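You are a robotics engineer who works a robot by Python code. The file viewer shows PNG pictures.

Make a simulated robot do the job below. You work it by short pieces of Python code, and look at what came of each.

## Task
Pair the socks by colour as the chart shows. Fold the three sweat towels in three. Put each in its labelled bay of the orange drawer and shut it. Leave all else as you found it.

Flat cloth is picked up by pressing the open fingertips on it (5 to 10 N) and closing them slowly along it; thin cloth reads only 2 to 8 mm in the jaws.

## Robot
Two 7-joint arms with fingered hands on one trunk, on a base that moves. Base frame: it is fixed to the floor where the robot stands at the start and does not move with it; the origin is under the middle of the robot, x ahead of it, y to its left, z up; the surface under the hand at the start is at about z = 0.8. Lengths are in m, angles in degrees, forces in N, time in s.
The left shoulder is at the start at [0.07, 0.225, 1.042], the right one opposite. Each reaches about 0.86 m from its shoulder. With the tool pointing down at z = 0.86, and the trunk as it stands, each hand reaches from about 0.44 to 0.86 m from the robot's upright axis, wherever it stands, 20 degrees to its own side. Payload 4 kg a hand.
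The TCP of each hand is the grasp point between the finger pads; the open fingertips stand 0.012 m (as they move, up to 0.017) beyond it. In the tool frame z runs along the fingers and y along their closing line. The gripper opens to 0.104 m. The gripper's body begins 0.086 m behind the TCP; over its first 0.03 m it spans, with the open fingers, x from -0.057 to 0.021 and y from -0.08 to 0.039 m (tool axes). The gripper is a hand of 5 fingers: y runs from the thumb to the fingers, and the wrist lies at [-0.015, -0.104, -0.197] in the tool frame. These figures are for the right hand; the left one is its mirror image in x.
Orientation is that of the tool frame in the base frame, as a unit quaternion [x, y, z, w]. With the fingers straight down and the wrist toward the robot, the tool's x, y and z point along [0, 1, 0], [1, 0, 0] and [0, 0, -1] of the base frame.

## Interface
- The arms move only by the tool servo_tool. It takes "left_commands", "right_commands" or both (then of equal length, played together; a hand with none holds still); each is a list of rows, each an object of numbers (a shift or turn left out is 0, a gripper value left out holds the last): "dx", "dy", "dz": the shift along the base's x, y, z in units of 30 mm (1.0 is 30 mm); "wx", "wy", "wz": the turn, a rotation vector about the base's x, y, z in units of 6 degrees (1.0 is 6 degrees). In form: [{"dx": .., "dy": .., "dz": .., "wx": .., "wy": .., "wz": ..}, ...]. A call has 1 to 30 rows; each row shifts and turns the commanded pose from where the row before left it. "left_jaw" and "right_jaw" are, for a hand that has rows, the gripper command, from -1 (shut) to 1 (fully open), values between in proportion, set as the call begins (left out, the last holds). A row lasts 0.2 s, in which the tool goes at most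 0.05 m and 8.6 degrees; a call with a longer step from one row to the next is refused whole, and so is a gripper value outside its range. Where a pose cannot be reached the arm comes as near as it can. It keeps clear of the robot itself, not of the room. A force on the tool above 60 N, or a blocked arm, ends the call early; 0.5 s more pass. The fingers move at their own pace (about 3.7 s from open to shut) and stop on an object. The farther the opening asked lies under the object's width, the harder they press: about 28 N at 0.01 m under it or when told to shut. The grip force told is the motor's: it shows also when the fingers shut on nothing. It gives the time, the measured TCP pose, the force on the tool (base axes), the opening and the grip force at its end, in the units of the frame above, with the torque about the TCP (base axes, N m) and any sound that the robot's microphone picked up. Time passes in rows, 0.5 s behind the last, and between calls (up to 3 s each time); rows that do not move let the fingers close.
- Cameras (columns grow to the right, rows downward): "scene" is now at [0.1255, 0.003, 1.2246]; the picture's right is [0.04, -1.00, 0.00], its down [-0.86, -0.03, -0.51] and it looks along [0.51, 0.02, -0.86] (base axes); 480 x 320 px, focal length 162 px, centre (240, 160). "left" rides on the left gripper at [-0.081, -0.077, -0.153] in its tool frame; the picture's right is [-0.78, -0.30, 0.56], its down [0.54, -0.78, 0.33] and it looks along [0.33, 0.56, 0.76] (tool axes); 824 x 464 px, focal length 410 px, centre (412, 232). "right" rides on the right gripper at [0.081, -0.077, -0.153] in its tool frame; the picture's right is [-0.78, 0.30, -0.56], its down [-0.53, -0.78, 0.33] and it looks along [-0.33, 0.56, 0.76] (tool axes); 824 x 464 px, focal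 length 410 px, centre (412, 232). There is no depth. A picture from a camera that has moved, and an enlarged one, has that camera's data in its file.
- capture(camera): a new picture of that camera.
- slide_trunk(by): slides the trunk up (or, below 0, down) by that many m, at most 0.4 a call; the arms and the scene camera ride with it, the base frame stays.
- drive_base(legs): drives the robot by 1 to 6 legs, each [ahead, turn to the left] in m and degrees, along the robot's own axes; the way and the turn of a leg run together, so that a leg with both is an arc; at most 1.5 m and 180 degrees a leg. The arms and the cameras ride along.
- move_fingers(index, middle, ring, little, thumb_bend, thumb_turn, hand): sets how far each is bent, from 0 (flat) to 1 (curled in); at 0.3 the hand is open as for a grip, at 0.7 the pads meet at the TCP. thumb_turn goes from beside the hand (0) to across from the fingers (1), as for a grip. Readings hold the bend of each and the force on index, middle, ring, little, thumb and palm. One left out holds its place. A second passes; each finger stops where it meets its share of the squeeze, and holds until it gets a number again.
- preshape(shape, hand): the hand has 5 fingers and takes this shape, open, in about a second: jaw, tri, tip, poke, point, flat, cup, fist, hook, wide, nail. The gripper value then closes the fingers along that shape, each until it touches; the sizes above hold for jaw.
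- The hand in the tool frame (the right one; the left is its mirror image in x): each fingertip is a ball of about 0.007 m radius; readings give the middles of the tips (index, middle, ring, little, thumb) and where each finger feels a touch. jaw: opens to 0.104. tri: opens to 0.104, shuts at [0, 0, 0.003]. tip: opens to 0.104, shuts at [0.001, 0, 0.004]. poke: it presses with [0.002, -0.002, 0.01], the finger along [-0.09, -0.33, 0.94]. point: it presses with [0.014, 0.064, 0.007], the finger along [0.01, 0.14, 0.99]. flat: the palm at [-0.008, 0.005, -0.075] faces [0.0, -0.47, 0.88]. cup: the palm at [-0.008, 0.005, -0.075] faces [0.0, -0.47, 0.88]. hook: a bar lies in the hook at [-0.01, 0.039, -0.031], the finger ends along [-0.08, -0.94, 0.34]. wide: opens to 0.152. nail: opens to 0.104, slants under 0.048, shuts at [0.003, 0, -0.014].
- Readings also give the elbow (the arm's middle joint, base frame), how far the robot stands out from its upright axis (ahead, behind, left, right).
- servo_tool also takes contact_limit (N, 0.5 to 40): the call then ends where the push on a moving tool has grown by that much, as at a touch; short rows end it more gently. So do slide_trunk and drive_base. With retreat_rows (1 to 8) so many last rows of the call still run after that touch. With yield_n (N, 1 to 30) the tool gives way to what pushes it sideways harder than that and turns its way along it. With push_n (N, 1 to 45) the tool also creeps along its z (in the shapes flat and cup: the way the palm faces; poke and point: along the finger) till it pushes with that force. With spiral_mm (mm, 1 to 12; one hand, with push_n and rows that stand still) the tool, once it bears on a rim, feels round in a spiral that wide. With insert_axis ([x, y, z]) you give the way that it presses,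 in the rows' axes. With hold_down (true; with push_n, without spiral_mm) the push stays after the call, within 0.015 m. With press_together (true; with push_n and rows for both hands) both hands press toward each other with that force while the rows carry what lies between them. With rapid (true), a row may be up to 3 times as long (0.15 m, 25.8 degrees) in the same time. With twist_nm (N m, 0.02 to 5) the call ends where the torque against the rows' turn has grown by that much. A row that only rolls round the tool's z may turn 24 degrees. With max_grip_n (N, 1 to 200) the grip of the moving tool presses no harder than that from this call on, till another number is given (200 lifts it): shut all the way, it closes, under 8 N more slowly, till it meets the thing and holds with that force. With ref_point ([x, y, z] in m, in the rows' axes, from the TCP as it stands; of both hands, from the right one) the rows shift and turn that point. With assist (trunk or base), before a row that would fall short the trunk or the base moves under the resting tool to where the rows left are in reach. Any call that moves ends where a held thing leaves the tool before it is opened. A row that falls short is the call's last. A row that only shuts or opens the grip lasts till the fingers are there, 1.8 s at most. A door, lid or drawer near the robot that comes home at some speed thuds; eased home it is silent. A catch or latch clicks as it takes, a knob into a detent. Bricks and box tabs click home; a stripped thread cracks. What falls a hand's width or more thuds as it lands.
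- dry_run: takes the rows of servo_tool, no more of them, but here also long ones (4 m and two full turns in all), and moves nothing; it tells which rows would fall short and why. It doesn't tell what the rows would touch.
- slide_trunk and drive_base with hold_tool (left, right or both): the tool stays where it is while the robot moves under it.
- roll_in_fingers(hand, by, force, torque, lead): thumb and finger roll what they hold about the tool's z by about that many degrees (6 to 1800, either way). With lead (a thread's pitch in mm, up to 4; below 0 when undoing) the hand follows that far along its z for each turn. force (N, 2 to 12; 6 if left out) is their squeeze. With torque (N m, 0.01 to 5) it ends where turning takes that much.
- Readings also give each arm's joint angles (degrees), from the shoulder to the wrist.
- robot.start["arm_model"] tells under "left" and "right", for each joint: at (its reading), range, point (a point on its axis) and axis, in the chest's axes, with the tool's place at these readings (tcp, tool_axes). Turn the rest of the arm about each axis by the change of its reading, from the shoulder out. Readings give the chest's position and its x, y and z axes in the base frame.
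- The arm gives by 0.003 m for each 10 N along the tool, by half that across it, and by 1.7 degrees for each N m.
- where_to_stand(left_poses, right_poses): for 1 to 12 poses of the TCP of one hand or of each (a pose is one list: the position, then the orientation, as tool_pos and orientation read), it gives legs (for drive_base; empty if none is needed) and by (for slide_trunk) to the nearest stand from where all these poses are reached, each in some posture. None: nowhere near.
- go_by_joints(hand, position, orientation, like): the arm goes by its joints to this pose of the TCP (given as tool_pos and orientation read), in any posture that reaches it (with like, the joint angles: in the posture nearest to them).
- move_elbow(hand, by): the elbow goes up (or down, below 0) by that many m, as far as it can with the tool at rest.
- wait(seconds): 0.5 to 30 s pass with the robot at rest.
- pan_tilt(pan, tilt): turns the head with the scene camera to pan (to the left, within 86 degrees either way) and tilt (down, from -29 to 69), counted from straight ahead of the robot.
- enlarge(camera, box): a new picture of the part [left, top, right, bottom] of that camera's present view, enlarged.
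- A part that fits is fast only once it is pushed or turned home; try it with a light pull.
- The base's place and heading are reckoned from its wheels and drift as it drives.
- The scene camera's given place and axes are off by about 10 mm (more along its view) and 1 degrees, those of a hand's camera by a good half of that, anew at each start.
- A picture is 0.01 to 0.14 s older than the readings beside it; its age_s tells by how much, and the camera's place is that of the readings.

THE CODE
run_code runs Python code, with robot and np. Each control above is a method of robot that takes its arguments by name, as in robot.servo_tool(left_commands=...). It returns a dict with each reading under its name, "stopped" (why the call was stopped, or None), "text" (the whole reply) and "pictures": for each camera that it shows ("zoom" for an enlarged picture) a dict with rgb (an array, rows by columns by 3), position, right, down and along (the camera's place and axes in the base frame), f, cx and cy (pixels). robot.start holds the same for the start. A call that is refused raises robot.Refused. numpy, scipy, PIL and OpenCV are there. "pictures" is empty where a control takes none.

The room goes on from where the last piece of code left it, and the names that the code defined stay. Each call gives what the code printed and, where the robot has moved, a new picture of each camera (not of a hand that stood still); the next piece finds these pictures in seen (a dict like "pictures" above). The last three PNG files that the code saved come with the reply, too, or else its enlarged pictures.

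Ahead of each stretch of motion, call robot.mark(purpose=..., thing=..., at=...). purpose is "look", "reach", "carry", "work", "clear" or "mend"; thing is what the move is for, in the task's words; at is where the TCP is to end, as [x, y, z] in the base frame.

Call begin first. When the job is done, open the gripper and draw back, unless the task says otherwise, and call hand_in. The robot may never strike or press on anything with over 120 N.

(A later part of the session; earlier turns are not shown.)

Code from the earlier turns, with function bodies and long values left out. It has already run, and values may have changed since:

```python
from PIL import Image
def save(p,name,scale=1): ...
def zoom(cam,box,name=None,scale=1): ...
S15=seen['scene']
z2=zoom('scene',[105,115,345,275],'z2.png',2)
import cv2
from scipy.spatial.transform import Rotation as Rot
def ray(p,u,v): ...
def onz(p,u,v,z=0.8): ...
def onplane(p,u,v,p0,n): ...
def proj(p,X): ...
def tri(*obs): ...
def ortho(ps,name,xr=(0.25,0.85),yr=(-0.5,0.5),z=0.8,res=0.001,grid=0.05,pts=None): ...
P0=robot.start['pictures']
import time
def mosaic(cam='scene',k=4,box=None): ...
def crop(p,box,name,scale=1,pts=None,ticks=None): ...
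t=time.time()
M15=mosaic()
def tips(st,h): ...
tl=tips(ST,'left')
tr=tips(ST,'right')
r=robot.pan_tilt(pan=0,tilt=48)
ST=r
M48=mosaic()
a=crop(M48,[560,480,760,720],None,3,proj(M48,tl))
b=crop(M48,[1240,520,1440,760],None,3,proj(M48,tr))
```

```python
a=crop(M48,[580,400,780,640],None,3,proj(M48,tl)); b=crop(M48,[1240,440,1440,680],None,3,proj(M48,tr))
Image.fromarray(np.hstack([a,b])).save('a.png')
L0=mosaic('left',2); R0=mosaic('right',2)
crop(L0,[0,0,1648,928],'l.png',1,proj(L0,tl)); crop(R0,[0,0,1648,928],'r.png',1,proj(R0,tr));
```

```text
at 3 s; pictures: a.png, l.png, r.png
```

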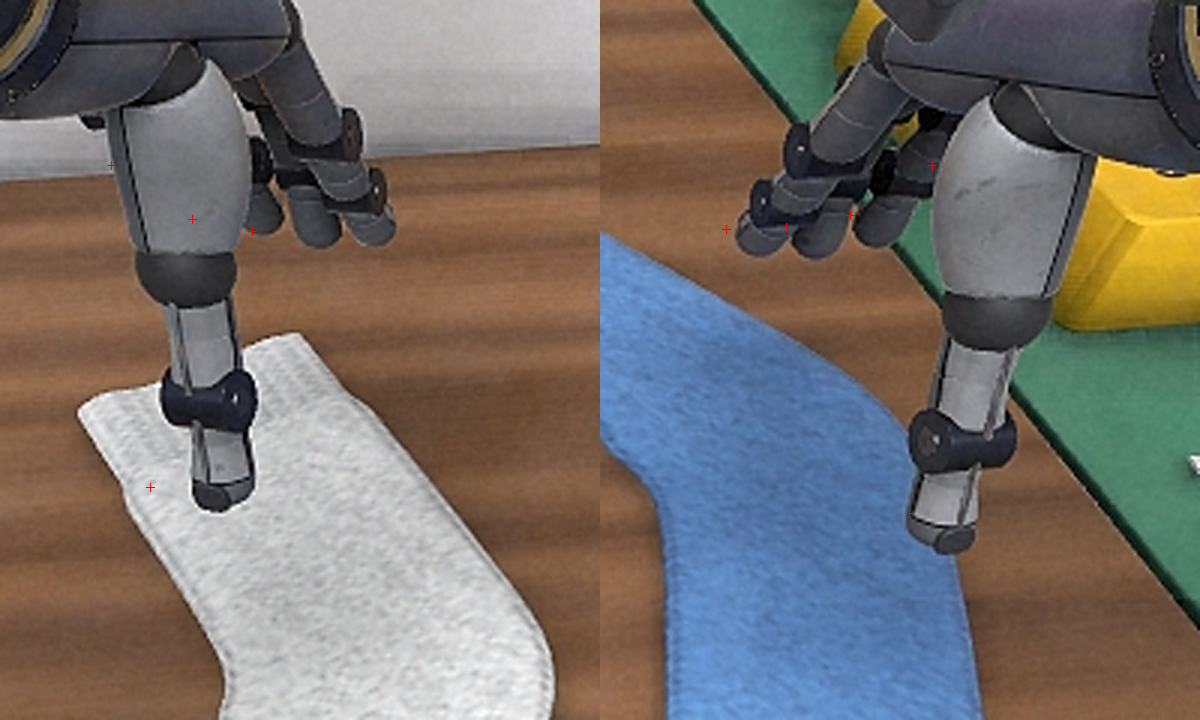

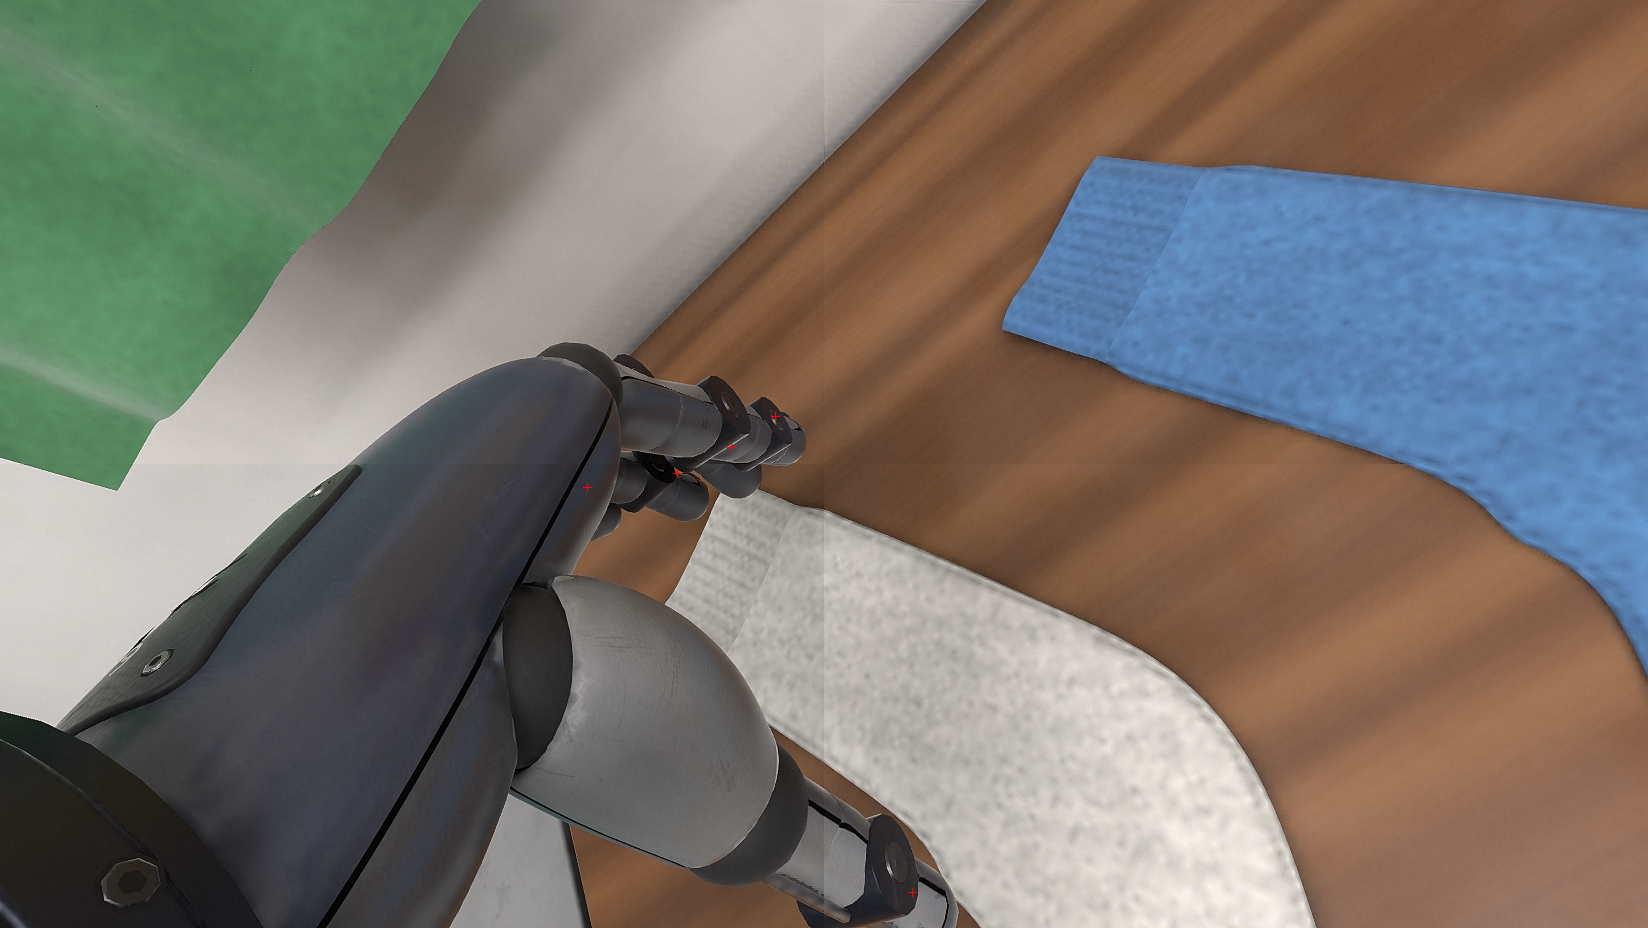

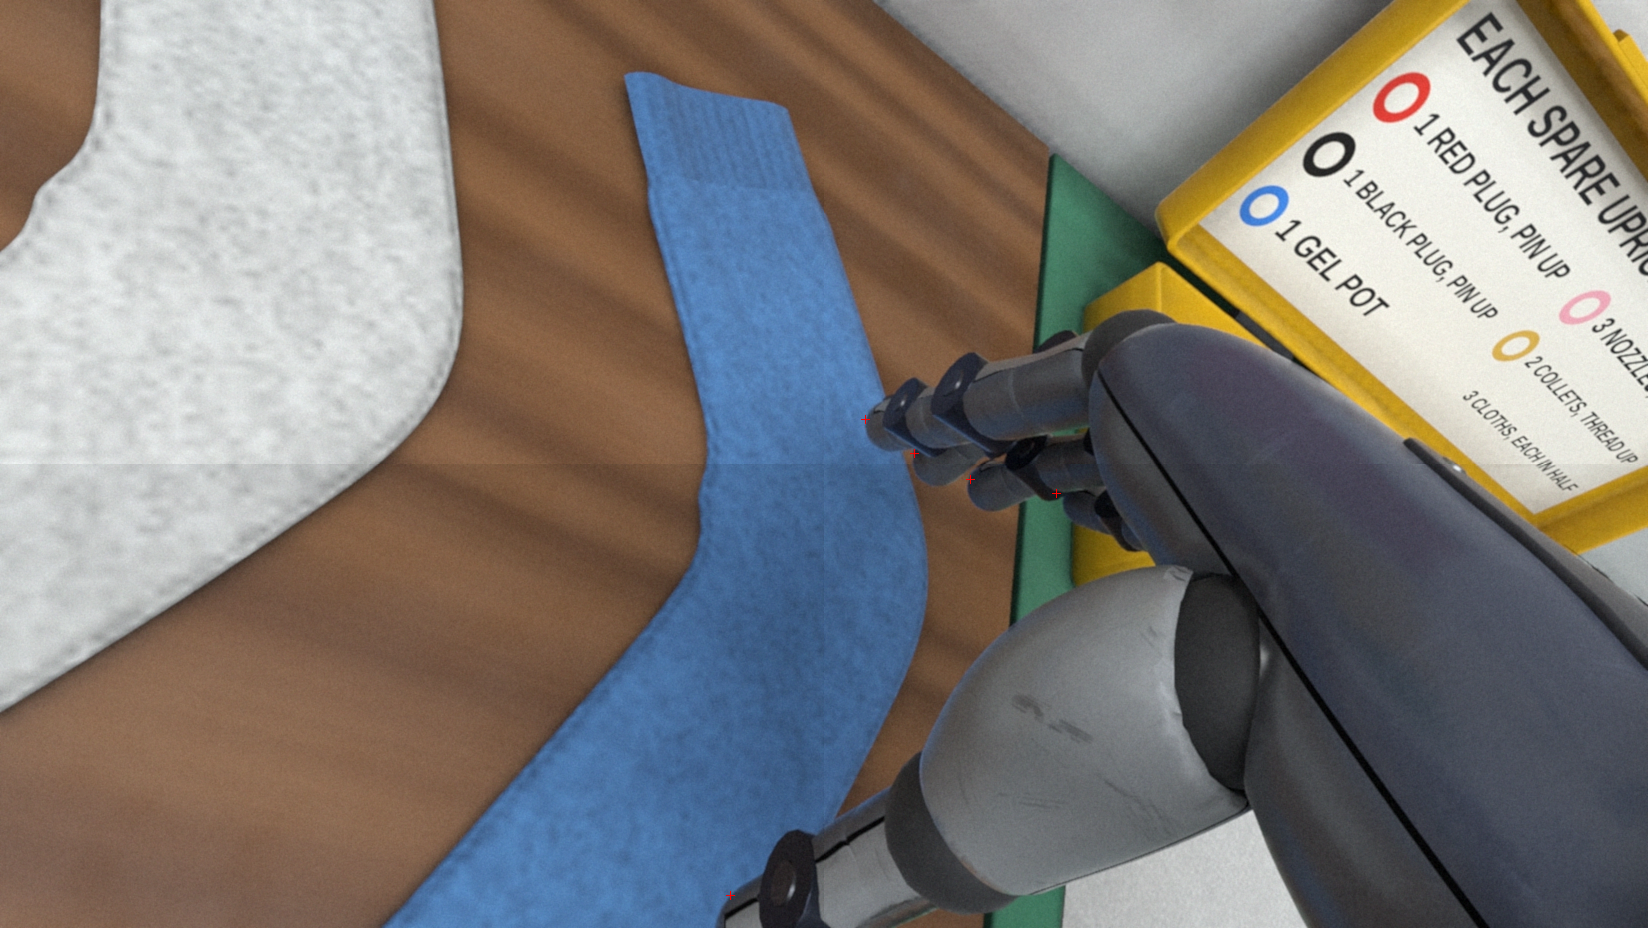

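```python
from scipy.optimize import least_squares
CAL={c:np.zeros(6) for c in ('scene','left','right')}
def fix(p,c,cal=None):
    k=(CAL if cal is None else cal)[c]
    q=dict(p); raw=p.get('raw') or {a:np.array(p[a],float) for a in ('position','right','down','along')}
    q['raw']=raw
    B=np.stack([raw['right'],raw['down'],raw['along']],1)
    U,_,Vt=np.linalg.svd(B); B=U@Vt
    B2=B@Rot.from_rotvec(k[:3]).as_matrix()
    q['right'],q['down'],q['along']=B2.T; q['position']=raw['position']+B@k[3:]
    return q
V={'a':(M15,'scene'),'b':(M48,'scene'),'l':(L0,'left'),'r':(R0,'right')}
known=[('a',tl[0],(692,919.3),1.5),('a',tl[1],(673.3,919.7),1.5),('a',tl[4],(614.3,1034.7),3),
('a',tr[0],(1310.7,974.7),1.5),('a',tr[1],(1330.7,975.3),1.5),('a',tr[2],(1352,971.3),1.5),('a',tr[4],(1413.3,1115),3),
('b',tl[0],(580+373/3,400+224/3),1.5),('b',tl[1],(580+319/3,400+226/3),1.5),('b',tl[2],(580+261/3,400+213/3),1.5),('b',tl[4],(580+224/3,400+484/3),3),
('b',tr[0],(1240+160/3,440+232/3),1.5),('b',tr[1],(1240+217/3,440+235/3),1.5),('b',tr[2],(1240+278/3,440+224/3),1.5),('b',tr[4],(1240+339/3,440+526/3),3),
('l',tl[0],(780,441),4),('l',tl[1],(736,474),4),('l',tl[2],(685,497),4),
('r',tr[0],(891,425),4),('r',tr[1],(938,462),4),('r',tr[2],(992,487),4)]
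pts={'B1l':dict(a=(785,960),b=(801,518),l=(1004,327)),'B1r':dict(a=(857,935),b=(866,500),l=(1098,157)),
'B2l':dict(a=(1125,938),b=(1122,500),r=(625,75)),'B2r':dict(a=(1167,911),b=(1166,479),r=(787,106)),
'Tbr':dict(a=(1245,844),b=(1256,419),r=(1051,153)),
'red':dict(a=(1332,751),b=(1380,307),r=(1401,97)),'blk':dict(a=(1332,780),b=(1369,342),r=(1329,154)),'blu':dict(a=(1333,808),b=(1359,375),r=(1264,205)),
'pnk':dict(a=(1476,745),b=(1544,299),r=(1585,307)),'org':dict(a=(1476,772),b=(1530,334),r=(1516,346)),
'W2l':dict(a=(963,950),b=(968,507)),'W2r':dict(a=(1020,922),b=(1023,488)),
'Gr':dict(a=(763,771),b=(746,324)),'Yl':dict(a=(816,780),b=(806,335)),'Yr':dict(a=(1033,760),b=(1045,306)),'Rl':dict(a=(1062,759),b=(1078,310)),'Rr':dict(a=(1270,749),b=(1313,297)),
'lab1':dict(a=(801,554),b=(744,5)),'lab2':dict(a=(1035,552),b=(1064,1)),
'Gtl':dict(a=(499,601),b=(367,73)),'Gtr':dict(a=(761,597),b=(702,67)),'Ytl':dict(a=(812,595),b=(770,64)),'Ytr':dict(a=(1045,592),b=(1074,59)),'Rtl':dict(a=(1079,592),b=(1118,59)),'Rtr':dict(a=(1294,589),b=(1403,54))}
zprior={'B1l':0.004,'B1r':0.004,'B2l':0.004,'B2r':0.004,'W2l':0.004,'W2r':0.004,'Tbr':0.0}
def BA():
    names=list(pts)
    X0=np.array([tri(*[(V[k][0],*uv) for k,uv in pts[n].items()])[0] for n in names])
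    def un(x): return {c:x[6*i:6*i+6] for i,c in enumerate(('scene','left','right'))},x[18],x[19:].reshape(-1,3)
    def res(x):
        cal,zt,X=un(x); W={k:fix(p,c,cal) for k,(p,c) in V.items()}
        r=[]
        for c,s in (('scene',1),('left',.6),('right',.6)): r+=list(cal[c][:3]/(0.015*s))+list(cal[c][3:]/(np.array([.007,.007,.012])*s))
        r.append((zt-ZT0[0])/ZT0[1])
        for k,P,uv,s in known: r+=list((proj(W[k],P)-uv)/s)
        for n,P in zip(names,X):
            for k,uv in pts[n].items(): r+=list((proj(W[k],P)-uv)/(1.0 if V[k][1]=='scene' else 2.5))
            if n in zprior: r.append((P[2]-zt-zprior[n])/0.0015)
        return np.array(r)
    s=least_squares(res,np.r_[np.zeros(18),0.8,X0.ravel()],loss='soft_l1',x_scale=0.01)
    cal,zt,X=un(s.x)
    for c in cal: print(c,np.degrees(cal[c][:3]),cal[c][3:])
    print('zt',zt,'rms',np.sqrt(np.mean(s.fun**2)))
    for n,P in zip(names,X): print(n,P)
    return cal,zt,dict(zip(names,X))
ZT0=(0.8,0.01)
cal,ZT,PX=BA(); CAL.update(cal)
ortho(fix(M48,'scene'),'o1.png',xr=(0.2,0.95),yr=(-0.55,0.55),z=ZT+0.003);
```

```text
scene [ 0.0417 -0.5611 -0.5723] [-0.0071  0.0034 -0.0117]
left [ 0.8738 -0.0019  0.0411] [-0.0008 -0.0035 -0.0069]
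right [ 0.1595 -0.2178  0.2158] [-0.0045 -0.0015  0.0061]
zt 0.8048465749911994 rms 0.6405394586325212
B1l [0.699  0.189  0.8101]
B1r [0.7409 0.1232 0.8077]
B2l [ 0.7393 -0.1668  0.809 ]
B2r [ 0.7864 -0.2256  0.8089]
Tbr [ 0.9297 -0.3739  0.8047]
red [ 0.9074 -0.4566  0.9547]
blk [ 0.8957 -0.4556  0.9205]
blu [ 0.8897 -0.4585  0.8844]
pnk [ 0.93   -0.6535  0.9556]
org [ 0.9234 -0.6567  0.9198]
W2l [0.7206 0.0073 0.809 ]
W2r [ 0.7633 -0.056   0.8087]
Gr [0.7554 0.2169 0.9936]
Yl [0.7597 0.1633 0.9819]
Yr [ 0.7414 -0.0603  1.0163]
Rl [ 0.7938 -0.0981  0.993 ]
Rr [ 0.8121 -0.3301  0.9994]
lab1 [0.8914 0.2001 1.2001]
lab2 [ 0.924  -0.0728  1.2006]
Gtl [0.7324 0.4394 1.1749]
Gtr [0.7614 0.2068 1.1753]
Ytl [0.7702 0.1585 1.176 ]
Ytr [ 0.7961 -0.0714  1.1762]
Rtl [ 0.7998 -0.106   1.1759]
Rtr [ 0.8269 -0.3368  1.1761]
at 3 s; pictures: o1.png
```

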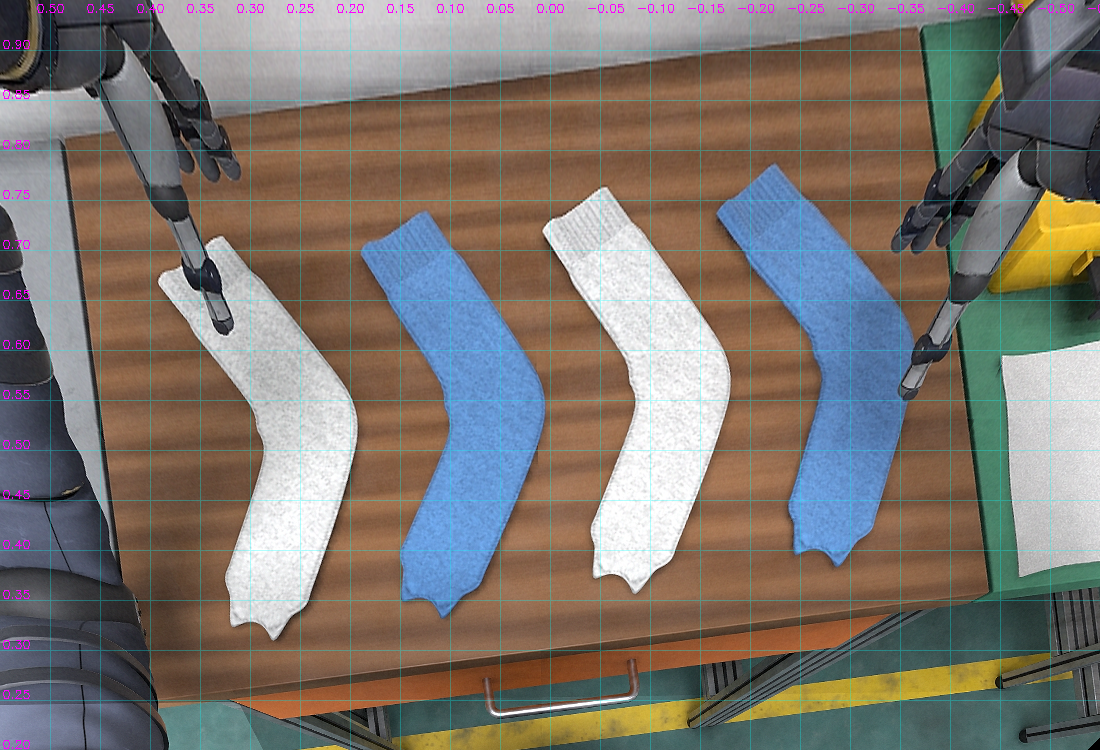

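```python
AM=robot.start['arm_model']
def fk(h,q):
    m=AM[h]; R=np.eye(3); t=np.zeros(3); P=[];A=[]
    for i in range(7):
        a=np.array(m['axis'][i]); a=a/np.linalg.norm(a); p=np.array(m['point'][i])
        P.append(R@p+t); A.append(R@a)
        Ri=Rot.from_rotvec(a*np.radians(q[i]-m['at'][i])).as_matrix()
        t=R@(p-Ri@p)+t; R=R@Ri
    return R@np.array(m['tcp'])+t, R@np.array(m['tool_axes']).T, np.array(P), np.array(A)
def ik(h,pos,R,q0,n=60):
    q=np.array(q0,float); lim=np.array(AM[h]['range'])
    for _ in range(n):
        p,Rc,P,A=fk(h,q)
        e=np.r_[pos-p,0.2*Rot.from_matrix(R@Rc.T).as_rotvec()]
        if np.linalg.norm(e)<3e-4: break
        J=np.vstack([np.cross(A,p-P).T,0.2*A.T])
        dq=J.T@np.linalg.solve(J@J.T+1e-4*np.eye(6),e)
        at=((q<=lim[:,0]+2.01)&(dq<0))|((q>=lim[:,1]-2.01)&(dq>0))
        if at.any():
            J[:,at]=0; dq=J.T@np.linalg.solve(J@J.T+1e-4*np.eye(6),e)
        dq*=min(1,0.3/np.abs(dq).max())
        q=np.clip(q+np.degrees(dq),lim[:,0]+2,lim[:,1]-2)
    return q,np.linalg.norm(e)
RD=Rot.from_matrix(np.array([[0,1,0],[1,0,0],[0,0,-1.]]).T)
def ori(yaw=0,pitch=0,roll=0):
    # yaw about z; pitch>0: fingers swing toward tool +y (forward); roll: about the closing line
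    return Rot.from_euler('z',yaw,degrees=True)*Rot.from_euler('y',-pitch,degrees=True)*Rot.from_euler('x',roll,degrees=True)*RD
print(fk('left',AM['left']['at'])[2]); print(ori(0,30).apply([0,0,1]))
def rows_to(p0,R0,p1,R1,n=1):
    d=(np.array(p1)-np.array(p0))/0.03/n; w=np.degrees((R1*R0.inv()).as_rotvec())/6/n
    return [dict(dx=float(d[0]),dy=float(d[1]),dz=float(d[2]),wx=float(w[0]),wy=float(w[1]),wz=float(w[2])) for _ in range(n)]
def pose(h,st=None):
    st=st or ST
    return np.array(st[h+'_tool_pos']),Rot.from_quat(st[h+'_orientation'])
pl,Rl=pose('left'); pr,Rr=pose('right')
r=robot.dry_run(left_commands=rows_to(pl,Rl,[0.385,-0.07,0.9],ori(-70))+rows_to([0,0,0],RD,[0,0,-0.09],RD),right_commands=rows_to(pr,Rr,[0.725,-0.037,0.9],ori(45))+rows_to([0,0,0],RD,[0,0,-0.09],RD))
print(r)
```

```text
[[ 0.0698  0.155   0.0001]
 [ 0.0698  0.225   0.0001]
 [ 0.1352  0.2791 -0.051 ]
 [ 0.3022  0.3993 -0.1578]
 [ 0.3678  0.3633 -0.0897]
 [ 0.4711  0.2685  0.0678]
 [ 0.5041  0.2685  0.0239]]
[ 0.5    0.    -0.866]
{'stopped': None, 'text': 'right hand would fall short: row 1, 2 (row 1: joint 7 at its end (1 is at the shoulder); short by 0.062 m and 9.0 degrees; another posture of the arm reaches the last pose; with assist the robot looks for a place from which the rows are in reach)\nleft fingertips at the last pose, as now bent (base frame): [[0.399, -0.127, 0.807], [0.415, -0.122, 0.806], [0.432, -0.117, 0.81], [0.445, -0.109, 0.829], [0.365, -0.015, 0.808]]\nright fingertips at the last pose, as now bent (base frame): [[0.762, 0.008, 0.807], [0.774, -0.003, 0.806], [0.786, -0.015, 0.81], [0.796, -0.027, 0.829], [0.683, -0.079, 0.808]]', 'right hand would fall short': 'row 1, 2 (row 1: joint 7 at its end (1 is at the shoulder); short by 0.062 m and 9.0 degrees; another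 posture of the arm reaches the last pose; with assist the robot looks for a place from which the rows are in reach)', 'left fingertips at the last pose, as now bent (base frame)': [[0.399, -0.127, 0.807], [0.415, -0.122, 0.806], [0.432, -0.117, 0.81], [0.445, -0.109, 0.829], [0.365, -0.015, 0.808]], 'right fingertips at the last pose, as now bent (base frame)': [[0.762, 0.008, 0.807], [0.774, -0.003, 0.806], [0.786, -0.015, 0.81], [0.796, -0.027, 0.829], [0.683, -0.079, 0.808]], 'pictures': {}}
at 3 s; pictures: scene
```

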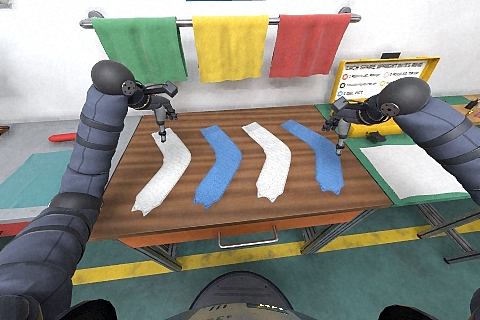

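```python
TOE={'W1':(0.350,0.287),'B1':(0.375,0.115),'W2':(0.397,-0.079),'B2':(0.423,-0.278)}
CUF={'W1':(0.672,0.347),'B1':(0.702,0.143),'W2':(0.723,-0.037),'B2':(0.745,-0.211)}
def PP(xy,z,R): return [xy[0],xy[1],z]+list(map(float,R.as_quat()))
for a,b in (('W2','W1'),('B2','B1'),('W2','B1')):
  for nm,toeh,ty,cy in (('A l=toe','left',-20,35),('A r=toe','right',-20,35),('B l=toe','left',-110,125),('AB l=toe','left',-70,35),('B r=toe','right',70,-55),('AB r=toe','right',-20,-55)):
    T=[PP(TOE[s],z,ori(ty)) for s in (a,b) for z in (0.815,0.97)]
    C=[PP(CUF[s],z,ori(cy)) for s in (a,b) for z in (0.815,0.97)]
    r=robot.where_to_stand(left_poses=T if toeh=='left' else C,right_poses=C if toeh=='left' else T)
    print(a,b,nm,r['text'])
```

```text
W2 W1 A l=toe legs: [[0.075, 0.0], [0.0, 30.0]]
by: 0.0
W2 W1 A r=toe legs: None
by: None
W2 W1 B l=toe legs: None
by: None
W2 W1 AB l=toe legs: [[0.0, 63.4], [0.1677, 0.0], [0.0, -48.4]]
by: 0.0
W2 W1 B r=toe legs: [[0.0, 63.4], [0.1677, 0.0], [0.0, -93.4]]
by: 0.2
W2 W1 AB r=toe legs: None
by: None
B2 B1 A l=toe legs: [[0.0, -71.6], [0.2372, 0.0], [0.0, 101.6]]
by: 0.0
B2 B1 A r=toe legs: None
by: None
B2 B1 B l=toe legs: [[0.0, -45.0], [0.2121, 0.0], [0.0, 75.0]]
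by: 0.1
B2 B1 AB l=toe legs: [[0.0, -45.0], [0.2121, 0.0], [0.0, 75.0]]
by: 0.1
B2 B1 B r=toe legs: [[0.0, 26.6], [0.1677, 0.0], [0.0, -56.6]]
by: 0.0
B2 B1 AB r=toe legs: None
by: None
W2 B1 A l=toe legs: [[0.0, 63.4], [0.1677, 0.0], [0.0, -63.4]]
by: 0.0
W2 B1 A r=toe legs: [[0.0, 18.4], [0.2372, 0.0], [0.0, -48.4]]
by: 0.4
W2 B1 B l=toe legs: [[0.0, 26.6], [0.1677, 0.0], [0.0, -11.6]]
by: 0.0
W2 B1 AB l=toe legs: [[0.075, 0.0], [0.0, 15.0]]
by: 0.0
W2 B1 B r=toe legs: [[0.075, 0.0], [0.0, -15.0]]
by: 0.0
W2 B1 AB r=toe legs: [[0.0, 18.4], [0.2372, 0.0], [0.0, -48.4]]
by: 0.4
at 3 s; pictures: scene
```

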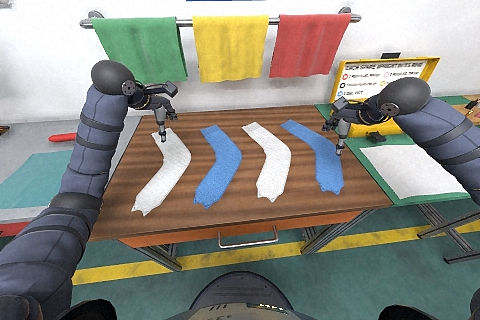

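```python
def segd(a,b,c,d):
    s=np.linspace(0,1,9)[:,None]; P=a+(b-a)*s; e=d-c
    t=np.clip(((P-c)@e)/(e@e+1e-12),0,1)[:,None]
    return np.linalg.norm(P-(c+t*e),axis=1).min()
SEED={'left':[52,33,-20,108,38,-100,28],'right':[52,33,-20,108,38,-100,28]}
def postures(h,pos,R,seed=None):
    out=[]
    for j2 in (10,30,50,70,90,110):
        q0=np.array(seed if seed is not None else SEED[h],float); q0[1]=j2; q0[2]=-j2*0.8; q0[4]=j2
        q,e=ik(h,pos,R,q0,40)
        if e<1e-3 and not any(np.abs(q-o).max()<8 for o in out): out.append(q)
    return out
def caps(h,q):
    p,R,P,A=fk(h,q); s=1 if h=='right' else -1
    T=lambda v:p+R@np.array([s*v[0],v[1],v[2]])
    return [(P[1],P[3],.06),(P[3],P[5],.05),(P[5],T([-.017,-.01,-.085]),.05),(T([-.01,0,-.06]),T([-.01,0,-.02]),.04),(T([.081,-.077,-.153]),T([0,-.077,-.153]),.025)]
TORSO=[(np.array([0,0,0.]),np.array([0,0,-.5]),.15),(np.array([.06,0,.2]),np.array([.06,0,.25]),.1)]
def clear(cl,cr):
    return min(segd(a,b,c,d)-r1-r2 for a,b,r1 in cl for c,d,r2 in cr)
def tochest(stand,p,R):
    x,y,hd,z=stand; Q=Rot.from_euler('z',-hd,degrees=True)
    return Q.apply(np.array(p)-[x,y,z]),(Q*R).as_matrix()
def best(stand,L,Rr_):
    ql=postures('left',*tochest(stand,*L)); qr=postures('right',*tochest(stand,*Rr_))
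    if not ql or not qr: return (-1,len(ql),len(qr))
    cl=[caps('left',q) for q in ql]; cr=[caps('right',q) for q in qr]
    b=max((min(clear(a,c),clear(a[1:],TORSO),clear(c[1:],TORSO)),i,j) for i,a in enumerate(cl) for j,c in enumerate(cr))
    return (round(b[0],3),ql[b[1]].round(),qr[b[2]].round())
print(fk('right',[61.1,59.5,-44,115.4,58.2,-88.3,43.5])[:2])
t=time.time()
for stand in [(0.0,0,7,1.1),(0.0,0,20,1.1),(0.04,0,30,1.1),(0.075,0,30,1.04)]:
  for s in ('W2','W1'):
    print(stand,s,best(stand,((*TOE[s],0.815),ori(-20)),((*CUF[s],0.815),ori(35))))
print(time.time()-t)
```

```text
(array([ 0.5387, -0.2864, -0.145 ]), array([[-0.0002,  1.    ,  0.0002],
       [ 1.    ,  0.0002,  0.    ],
       [ 0.    ,  0.0002, -1.    ]]))
(0.0, 0, 7, 1.1) W2 (np.float64(0.072), array([ 75.,   5., -95., 115.,  37., -87.,  84.]), array([ 70.,  25., -69.,  63.,  64., -56.,   8.]))
(0.0, 0, 7, 1.1) W1 (-1, 6, 0)
(0.0, 0, 20, 1.1) W2 (np.float64(0.065), array([ 40., -12., -72., 105.,  12., -97.,  43.]), array([ 62.,  46., -61.,  80.,  61., -58.,  15.]))
(0.0, 0, 20, 1.1) W1 (-1, 6, 0)
(0.04, 0, 30, 1.1) W2 (np.float64(0.057), array([ 67., -16., -94., 106.,  34., -85.,  70.]), array([ 56.,  69., -63.,  99.,  61., -54.,  29.]))
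(0.04, 0, 30, 1.1) W1 (np.float64(0.142), array([ 24.,  33., -32., 131.,  46., -88.,   6.]), array([ 73.,   7., -72.,  55.,  42., -65.,  45.]))
(0.075, 0, 30, 1.04) W2 (np.float64(0.004), array([ 88., -18., -94., 114.,  50., -83.,  85.]), array([ 61.,  73., -61., 109.,  64., -62.,  33.]))
(0.075, 0, 30, 1.04) W1 (np.float64(0.12), array([ 28.,  34., -25., 140.,  55., -98.,  11.]), array([ 77.,   9., -72.,  67.,  43., -74.,  51.]))
1.1335508823394775
at 3 s; pictures: none, as the robot has not moved
```

```python
for s,hds in (('B2',(-35,-25,-15)),('B1',(-15,-5,7))):
  for ty,cy in ((-15,40),(-15,-52),(72,-52)):
    for hd in hds:
      for x,z in ((0.03,1.1),(0.07,1.1)):
        b=best((x,0,hd,z),((*CUF[s],0.815),ori(cy)),((*TOE[s],0.815),ori(ty)))
        if b[0]>-1: print(s,ty,cy,hd,x,z,b)
for hd in (7,15,25):
    print('B1 l=toe',hd,best((0.03,0,hd,1.1),((*TOE['B1'],0.815),ori(-22)),((*CUF['B1'],0.815),ori(33))))
for st in ((0.03,-0.2,15,1.1),(0.03,-0.15,15,1.1),(0.05,-0.15,25,1.1)):
    print('B2 l=toe',st,best(st,((*TOE['B2'],0.815),ori(-15)),((*CUF['B2'],0.815),ori(38))))
```

```text
B2 -15 40 -35 0.03 1.1 (np.float64(0.143), array([ 76.,  13., -76.,  44.,  37., -98., 103.]), array([ 64.,  27., -78., 116.,  35., -83.,  64.]))
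B2 -15 40 -35 0.07 1.1 (np.float64(0.163), array([  75.,   17.,  -77.,   58.,   39., -104.,  110.]), array([ 43.,  25., -59., 124.,  25., -95.,  50.]))
B2 -15 40 -25 0.07 1.1 (np.float64(0.141), array([ 78.,  -3., -80.,  37.,  38., -96., 104.]), array([ 59.,  44., -76., 132.,  33., -87.,  72.]))
B2 -15 -52 -35 0.03 1.1 (np.float64(0.177), array([ 57.,  30., -42.,  69.,  49., -67.,   5.]), array([ 64.,  27., -78., 116.,  35., -83.,  64.]))
B2 -15 -52 -35 0.07 1.1 (np.float64(0.163), array([ 64.,  39., -63.,  80.,  56., -60.,  20.]), array([ 43.,  25., -59., 124.,  25., -95.,  50.]))
B2 -15 -52 -25 0.03 1.1 (np.float64(0.177), array([ 61.,  10., -36.,  53.,  40., -67.,  -6.]), array([ 61.,  39., -76., 125.,  34., -85.,  70.]))
B2 -15 -52 -25 0.07 1.1 (np.float64(0.163), array([ 68.,  22., -65.,  67.,  57., -60.,  13.]), array([ 38.,  36., -53., 132.,  25., -96.,  56.]))
B2 -15 -52 -15 0.03 1.1 (np.float64(0.177), array([ 72.,  -5., -48.,  28.,  52., -56., -13.]), array([ 58.,  53., -73., 133.,  34., -86.,  75.]))
B2 -15 -52 -15 0.07 1.1 (np.float64(0.163), array([ 71.,   5., -67.,  50.,  59., -57.,   4.]), array([  17.,   36.,  -29.,  140.,   18., -103.,   46.]))
B2 72 -52 -35 0.03 1.1 (np.float64(0.154), array([ 57.,  30., -42.,  69.,  49., -67.,   5.]), array([ 49.,  16., -45.,  90.,  78., -92., -52.]))
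B2 72 -52 -35 0.07 1.1 (np.float64(0.154), array([ 43.,  16., -15.,  80.,  28., -81.,  -4.]), array([  38.,   13.,  -32.,   99.,   69., -104.,  -52.]))
B2 72 -52 -25 0.03 1.1 (np.float64(0.154), array([ 61.,  10., -36.,  53.,  40., -67.,  -6.]), array([  36.,   18.,  -25.,  100.,   69., -103.,  -51.]))
B2 72 -52 -25 0.07 1.1 (np.float64(0.154), array([ 55.,  13., -37.,  67.,  38., -72.,   1.]), array([  30.,   21.,  -22.,  109.,   70., -105.,  -48.]))
B2 72 -52 -15 0.03 1.1 (np.float64(0.154), array([ 72.,  -5., -48.,  28.,  52., -56., -13.]), array([  26.,   26.,  -13.,  109.,   71., -104.,  -48.]))
B2 72 -52 -15 0.07 1.1 (np.float64(0.154), array([ 71.,   5., -67.,  50.,  59., -57.,   4.]), array([  20.,   28.,   -8.,  117.,   72., -106.,  -46.]))
B1 -15 40 -5 0.03 1.1 (np.float64(0.02), array([ 71.,  28., -75.,  80.,  35., -95.,  92.]), array([  79.,  -15., -100.,  107.,   49., -111.,  128.]))
B1 -15 40 -5 0.07 1.1 (np.float64(0.025), array([ 69.,  31., -75.,  90.,  35., -99.,  97.]), array([  84.,  -19., -103.,  111.,   56., -110.,  138.]))
B1 -15 40 7 0.03 1.1 (np.float64(0.012), array([ 74.,   8., -78.,  63.,  35., -88.,  86.]), array([  85.,   -6., -103.,  114.,   58., -110.,  141.]))
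B1 -15 40 7 0.07 1.1 (np.float64(0.024), array([ 72.,  13., -79.,  76.,  35., -94.,  92.]), array([  86.,  -10., -105.,  117.,   62., -112.,  149.]))
B1 -15 -52 -5 0.03 1.1 (np.float64(0.053), array([ 66.,  39., -64.,  73.,  82., -59., -21.]), array([  79.,  -15., -100.,  107.,   49., -111.,  128.]))
B1 -15 -52 -5 0.07 1.1 (np.float64(0.037), array([ 60.,  44., -60.,  85.,  77., -60., -15.]), array([  84.,  -19., -103.,  111.,   56., -110.,  138.]))
B1 -15 -52 7 0.03 1.1 (np.float64(0.036), array([ 68.,  17., -60.,  56.,  78., -63., -31.]), array([  85.,   -6., -103.,  114.,   58., -110.,  141.]))
B1 -15 -52 7 0.07 1.1 (np.float64(0.037), array([ 65.,  24., -62.,  71.,  76., -63., -22.]), array([  86.,  -10., -105.,  117.,   62., -112.,  149.]))
B1 72 -52 -15 0.03 1.1 (np.float64(0.078), array([ 58.,  56., -58.,  84.,  83., -57., -17.]), array([ 55.,  -1., -78., 107.,  51., -74.,  12.]))
B1 72 -52 -15 0.07 1.1 (np.float64(0.04), array([ 56.,  62., -60.,  95.,  81., -54., -10.]), array([ 38.,  -5., -70., 114.,  39., -88.,   5.]))
B1 72 -52 -5 0.03 1.1 (np.float64(0.078), array([ 66.,  39., -64.,  73.,  82., -59., -21.]), array([ 69.,  10., -89., 115.,  53., -63.,  29.]))
B1 72 -52 -5 0.07 1.1 (np.float64(0.04), array([ 60.,  44., -60.,  85.,  77., -60., -15.]), array([ 24.,  -4., -57., 121.,  27., -98.,  -2.]))
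B1 72 -52 7 0.03 1.1 (np.float64(0.078), array([ 68.,  17., -60.,  56.,  78., -63., -31.]), array([ 34.,  11., -55., 124.,  36., -91.,  10.]))
B1 72 -52 7 0.07 1.1 (np.float64(0.04), array([ 65.,  24., -62.,  71.,  76., -63., -22.]), array([ 68.,  21., -90., 130.,  43., -70.,  46.]))
B1 l=toe 7 (-1, 0, 5)
B1 l=toe 15 (np.float64(0.078), array([ 37.,  29., -60., 138.,  28., -93.,  42.]), array([ 69.,  17., -70.,  70.,  46., -64.,  34.]))
B1 l=toe 25 (np.float64(0.078), array([ 31.,  14., -55., 130.,  25., -97.,  25.]), array([ 66.,  33., -67.,  83.,  45., -66.,  40.]))
B2 l=toe (0.03, -0.2, 15, 1.1) (np.float64(0.055), array([ 68.,  -4., -91., 109.,  33., -91.,  79.]), array([ 65.,  35., -62.,  74.,  60., -59.,  11.]))
B2 l=toe (0.03, -0.15, 15, 1.1) (np.float64(0.031), array([ 60., -13., -86., 101.,  26., -95.,  72.]), array([ 63.,  42., -60.,  77.,  64., -59.,   7.]))
B2 l=toe (0.05, -0.15, 25, 1.1) (-1, 0, 5)
at 3 s; pictures: none, as the robot has not moved
```

```python
def cur_stand(st=None):
    st=st or ST
    x,y,hd=st['robot x, y, heading']; return (x,y,hd,st['chest position'][2])
def emul(stand,p,R):
    pc,Rc=tochest(stand,p,R); x,y,hd,z=cur_stand(); Q=Rot.from_euler('z',hd,degrees=True)
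    return Q.apply(pc)+[x,y,z],Q*Rot.from_matrix(Rc)
def dry(L=None,Rr_=None,stands=None,full=False):
    kw={}
    for h,W in (('left',L),('right',Rr_)):
        if W is None: continue
        p,R=pose(h); rows=[]
        for i,(p1,R1) in enumerate(W):
            if stands is not None: p1,R1=emul(stands[i] if isinstance(stands,list) else stands,p1,R1)
            rows+=rows_to(p,R,p1,R1); p,R=np.array(p1),R1
        kw[h+'_commands']=rows
    t=robot.dry_run(**kw)['text']
    return t if full else '\n'.join(l for l in t.split('\n') if 'fingertips at' not in l)
for st in [cur_stand(),(0.02,0,10,1.042),(0.02,0,10,1.1),(0.03,0,15,1.1)]:
  for cy in (15,25,33):
    print(st,cy,dry([((*TOE['W2'],0.89),ori(-25)),((*TOE['W2'],0.815),ori(-25))],[((*CUF['W2'],0.89),ori(cy)),((*CUF['W2'],0.815),ori(cy))],st))
```

```text
(-0.0006, -0.0004, -0.0, 1.0419) 15 every row is in reach
(-0.0006, -0.0004, -0.0, 1.0419) 25 every row is in reach
(-0.0006, -0.0004, -0.0, 1.0419) 33 every row is in reach
(0.02, 0, 10, 1.042) 15 every row is in reach
(0.02, 0, 10, 1.042) 25 every row is in reach
(0.02, 0, 10, 1.042) 33 every row is in reach
(0.02, 0, 10, 1.1) 15 every row is in reach
(0.02, 0, 10, 1.1) 25 every row is in reach
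(0.02, 0, 10, 1.1) 33 every row is in reach
(0.03, 0, 15, 1.1) 15 every row is in reach
(0.03, 0, 15, 1.1) 25 every row is in reach
(0.03, 0, 15, 1.1) 33 every row is in reach
at 3 s; pictures: scene
```

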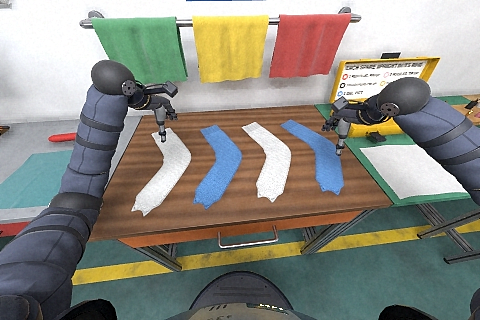

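```python
zoom('scene',[245,165,305,205],'z1.png',2)
zoom('scene',[150,45,225,95],'z2.png',2)
zoom('scene',[235,40,310,90],'z3.png',2)
SK={'W1':[(0.670,0.391),(0.714,0.330),(0.325,0.319),(0.310,0.275),(0.373,0.324),(0.346,0.243)],
'B1':[(0.701,0.189),(0.739,0.123),(0.352,0.147),(0.332,0.107),(0.400,0.149),(0.364,0.070)],
'W2':[(0.721,0.007),(0.763,-0.056),(0.373,-0.045),(0.357,-0.085),(0.422,-0.041),(0.391,-0.122)],
'B2':[(0.738,-0.166),(0.786,-0.224),(0.397,-0.247),(0.384,-0.288),(0.441,-0.239),(0.422,-0.323)]}
def kabsch(A,B):
    A=np.array(A);B=np.array(B);a=A.mean(0);b=B.mean(0);H=(A-a).T@(B-b)
    th=np.arctan2(H[0,1]-H[1,0],H[0,0]+H[1,1]);R=np.array([[np.cos(th),-np.sin(th)],[np.sin(th),np.cos(th)]])
    return np.degrees(th),(lambda p:(np.array(p)-a)@R.T+b),np.abs((A-a)@R.T+b-B).max()
for a,b in (('W2','W1'),('B1','B2')): print(a,b,kabsch(SK[a],SK[b]))
for s,P in SK.items():
    P=np.array(P); c=P[:2].mean(0); t=P[2:4].mean(0); e=P[1]-P[0]; f=P[5]-P[4]
    print(s,'cuff',c,np.degrees(np.arctan2(e[1],e[0]))+90,'toe',t,np.degrees(np.arctan2(f[1],f[0]))+90,np.linalg.norm(c-t))
```

```text
W2 W1 (np.float64(3.4096817771914782), <function kabsch.<locals>.<lambda> at 0x7f77f79d05e0>, np.float64(0.001943661994125434))
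B1 B2 (np.float64(6.85253232232861), <function kabsch.<locals>.<lambda> at 0x7f77f79d05e0>, np.float64(0.00408012516428885))
W1 cuff [0.692  0.3605] 35.80334410837106 toe [0.3175 0.297 ] -18.43494882292204 0.37984536327300344
B1 cuff [0.72  0.156] 29.93151184050781 toe [0.342 0.127] -24.498574191433775 0.3791108017453473
W2 cuff [ 0.742  -0.0245] 33.69006752597981 toe [ 0.365 -0.065] -20.942650549988244 0.3791691575009761
B2 cuff [ 0.762 -0.195] 39.61068824002662 toe [ 0.3905 -0.2675] -12.745289473132871 0.3785082561847231
at 3 s; pictures: z1.png, z2.png, z3.png
```

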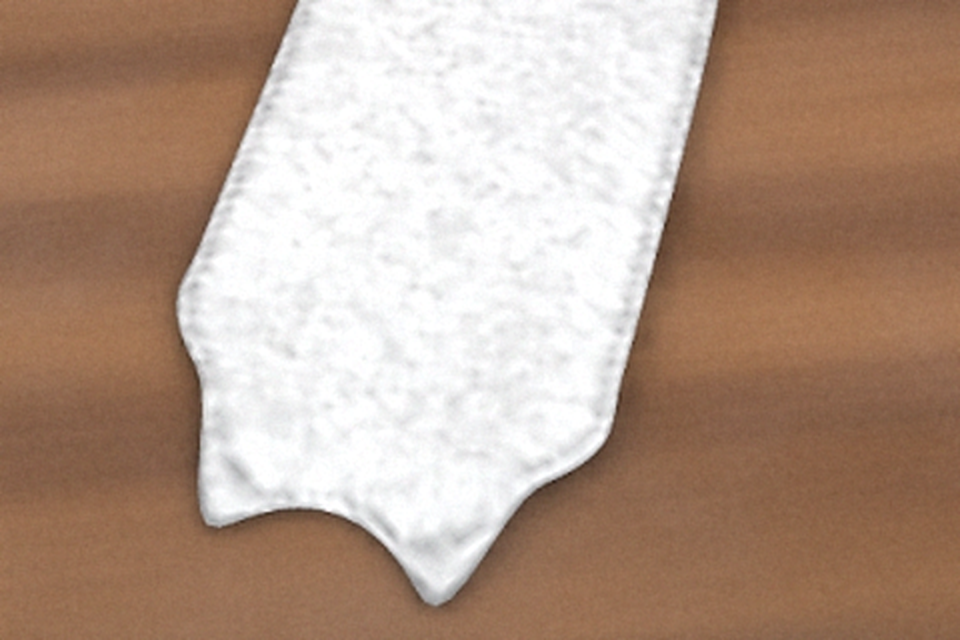

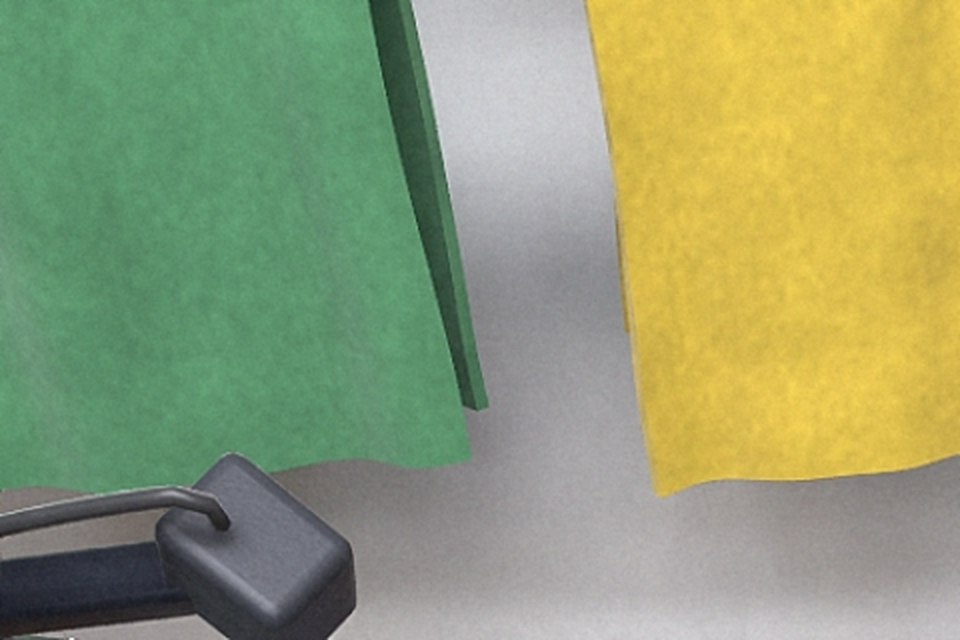

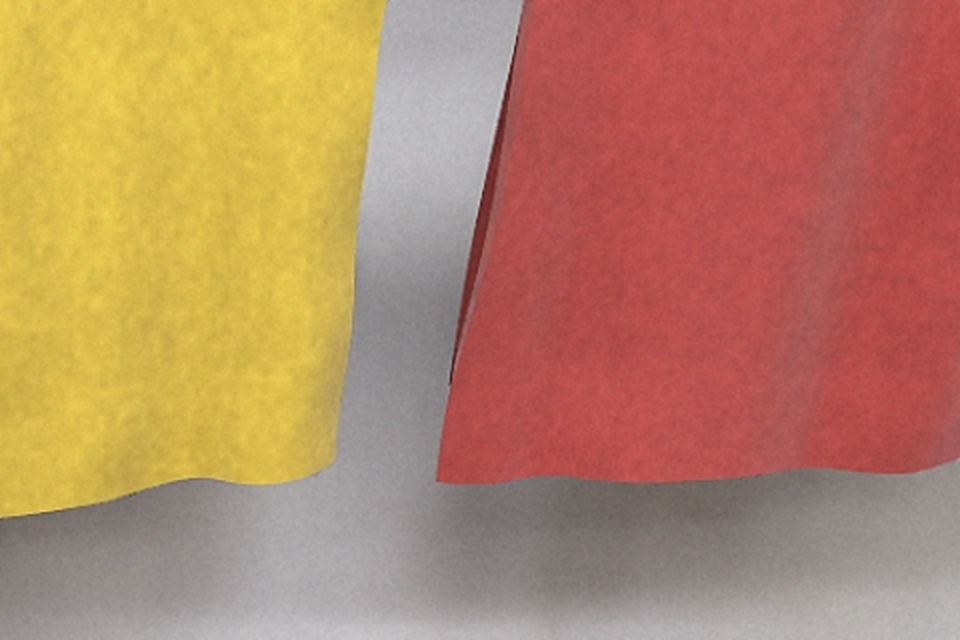

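```python
from scipy.interpolate import PchipInterpolator
from scipy.spatial.transform import Slerp
LOG=[]
def rep(r=None,hands=('left','right')):
    r=r or ST
    print('t',r.get('clock'),'stopped:',r.get('stopped'),'| base',r['robot x, y, heading'],'chest z',r['chest position'][2])
    for h in hands:
        R=Rot.from_quat(r[h+'_orientation']); e=(R*RD.inv()).as_euler('ZYX',degrees=True)
        print(' ',h,r[h+'_tool_pos'],'ypr',np.round([e[0],-e[1],e[2]],1),'F',r[h+'_force'],'w',r[h+'_grip_width'],'gf',r[h+'_gripper_force'],'ff',r[h+'_finger forces'],'q',np.round(r[h+'_joint angles']).astype(int).tolist())
    known=('clock','left_','right_','trunk travel','robot x','stands out','chest ','head pan')
    for l in r['text'].split('\n'):
        if not l.startswith(known) or 'touch' in l.split(':')[0]: print('  >',l)
def upd(r):
    global ST
    ST=r; LOG.append({k:v for k,v in r.items() if k!='pictures'}); return r
def jaw(w): return float(np.clip(2*w/0.104-1,-1,1))
def plan(W,v=0.03,wv=6.5,n=None,ease=True,start=None):
    hs=list(W); K=len(W[hs[0]])
    P={h:np.array([(start or {}).get(h,pose(h))[0]]+[np.array(w[0],float) for w in W[h]]) for h in hs}
    Q={h:Rot.concatenate([(start or {}).get(h,pose(h))[1]]+[w[1] for w in W[h]]) for h in hs}
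    seg=np.array([max(max(np.linalg.norm(P[h][i+1]-P[h][i])/v,np.degrees((Q[h][i+1]*Q[h][i].inv()).magnitude())/wv) for h in hs) for i in range(K)])+1e-3
    T=np.r_[0,np.cumsum(seg)]
    if n is None: n=int(np.ceil(T[-1]))+(2 if ease else 0)
    wgt=np.ones(n)
    if ease and n>=5: wgt[[0,-1]]=0.35; wgt[[1,-2]]=0.75
    s=np.clip(np.r_[0,np.cumsum(wgt)]/wgt.sum()*T[-1],0,T[-1])
    out={}
    for h in hs:
        p=PchipInterpolator(T,P[h])(s) if K>1 else P[h][0]+(P[h][1]-P[h][0])*(s/T[-1])[:,None]
        q=Slerp(T,Q[h])(s)
        out[h]=[rows_to(p[i],q[i],p[i+1],q[i+1])[0] for i in range(n)]
    return out
def move(L=None,Rr_=None,lw=None,rw=None,v=0.03,wv=6.5,n=None,ease=True,hold=0,test=False,quiet=False,**kw):
    W={h:w for h,w in (('left',L),('right',Rr_)) if w is not None}
    rows=plan(W,v,wv,n,ease)
    for h in rows: rows[h]=rows[h]+[dict(dx=0.)]*hold
    N=len(next(iter(rows.values())))
    if test:
        step=int(np.ceil(N/30)); 
        if step>1: rows=plan(W,v,wv,30,False)
        t=robot.dry_run(**{h+'_commands':rows[h] for h in rows})['text']
        print(N,'rows:','\n'.join(l for l in t.split('\n') if 'fingertips at' not in l)); return
    for i in range(0,N,30):
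        a={h+'_commands':rows[h][i:i+30] for h in rows}
        if lw is not None: a['left_jaw']=jaw(lw)
        if rw is not None: a['right_jaw']=jaw(rw)
        r=upd(robot.servo_tool(**a,**kw))
        if r['stopped']: break
    if not quiet: rep(r,tuple(W))
    return r
def dirv(a): return np.array([np.cos(np.radians(a)),np.sin(np.radians(a))])
def P3(xy,z): return np.array([xy[0],xy[1],z])
def mark(p,t,at): robot.mark(purpose=p,thing=t,at=[round(float(a),4) for a in at])
tW2=np.array([0.365,-0.065])+0.05*dirv(-21); cW2=np.array([0.742,-0.0245])-0.042*dirv(33.7)
print(tW2,cW2)
Lw=[(P3(tW2,0.85)+[0.03,0.07,0.03],ori(-18)),(P3(tW2,0.84),ori(-23))]
Rw=[(P3(cW2,0.85)+[-0.04,-0.05,0.03],ori(24)),(P3(cW2,0.84),ori(31))]
move(Lw,Rw,test=True)
mark('reach','white sock',P3(cW2,0.84))
r=move(Lw,Rw,lw=0.05,rw=0.05,v=0.035)
```

```text
[ 0.4117 -0.0829] [ 0.7071 -0.0478]
15 rows: every row is in reach
t 6.2 stopped: None | base [-0.0006, -0.0004, -0.0] chest z 1.0416
  left [0.4121, -0.0826, 0.84] ypr [-22.8   0.2   0.1] F [1.0, 0.1, 0.3] w 0.0502 gf 0.0 ff [0.1, 0.0, 0.0, 0.1, 0.0, 0.1] q [77, 11, -80, 120, 45, -97, 77]
  right [0.7062, -0.0475, 0.8402] ypr [30.9 -0.1  0.4] F [0.3, -0.2, -0.8] w 0.0495 gf 0.0 ff [0.1, 0.0, 0.0, 0.0, 0.1, 0.0] q [73, 15, -57, 63, -124, 70, -171]
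  > left joints allow a turn about the tool's z of: [160.0, -100.0]
  > right joints allow a turn about the tool's z of: [90.0, 0.0]
at 6 s; pictures: scene, right, left
```

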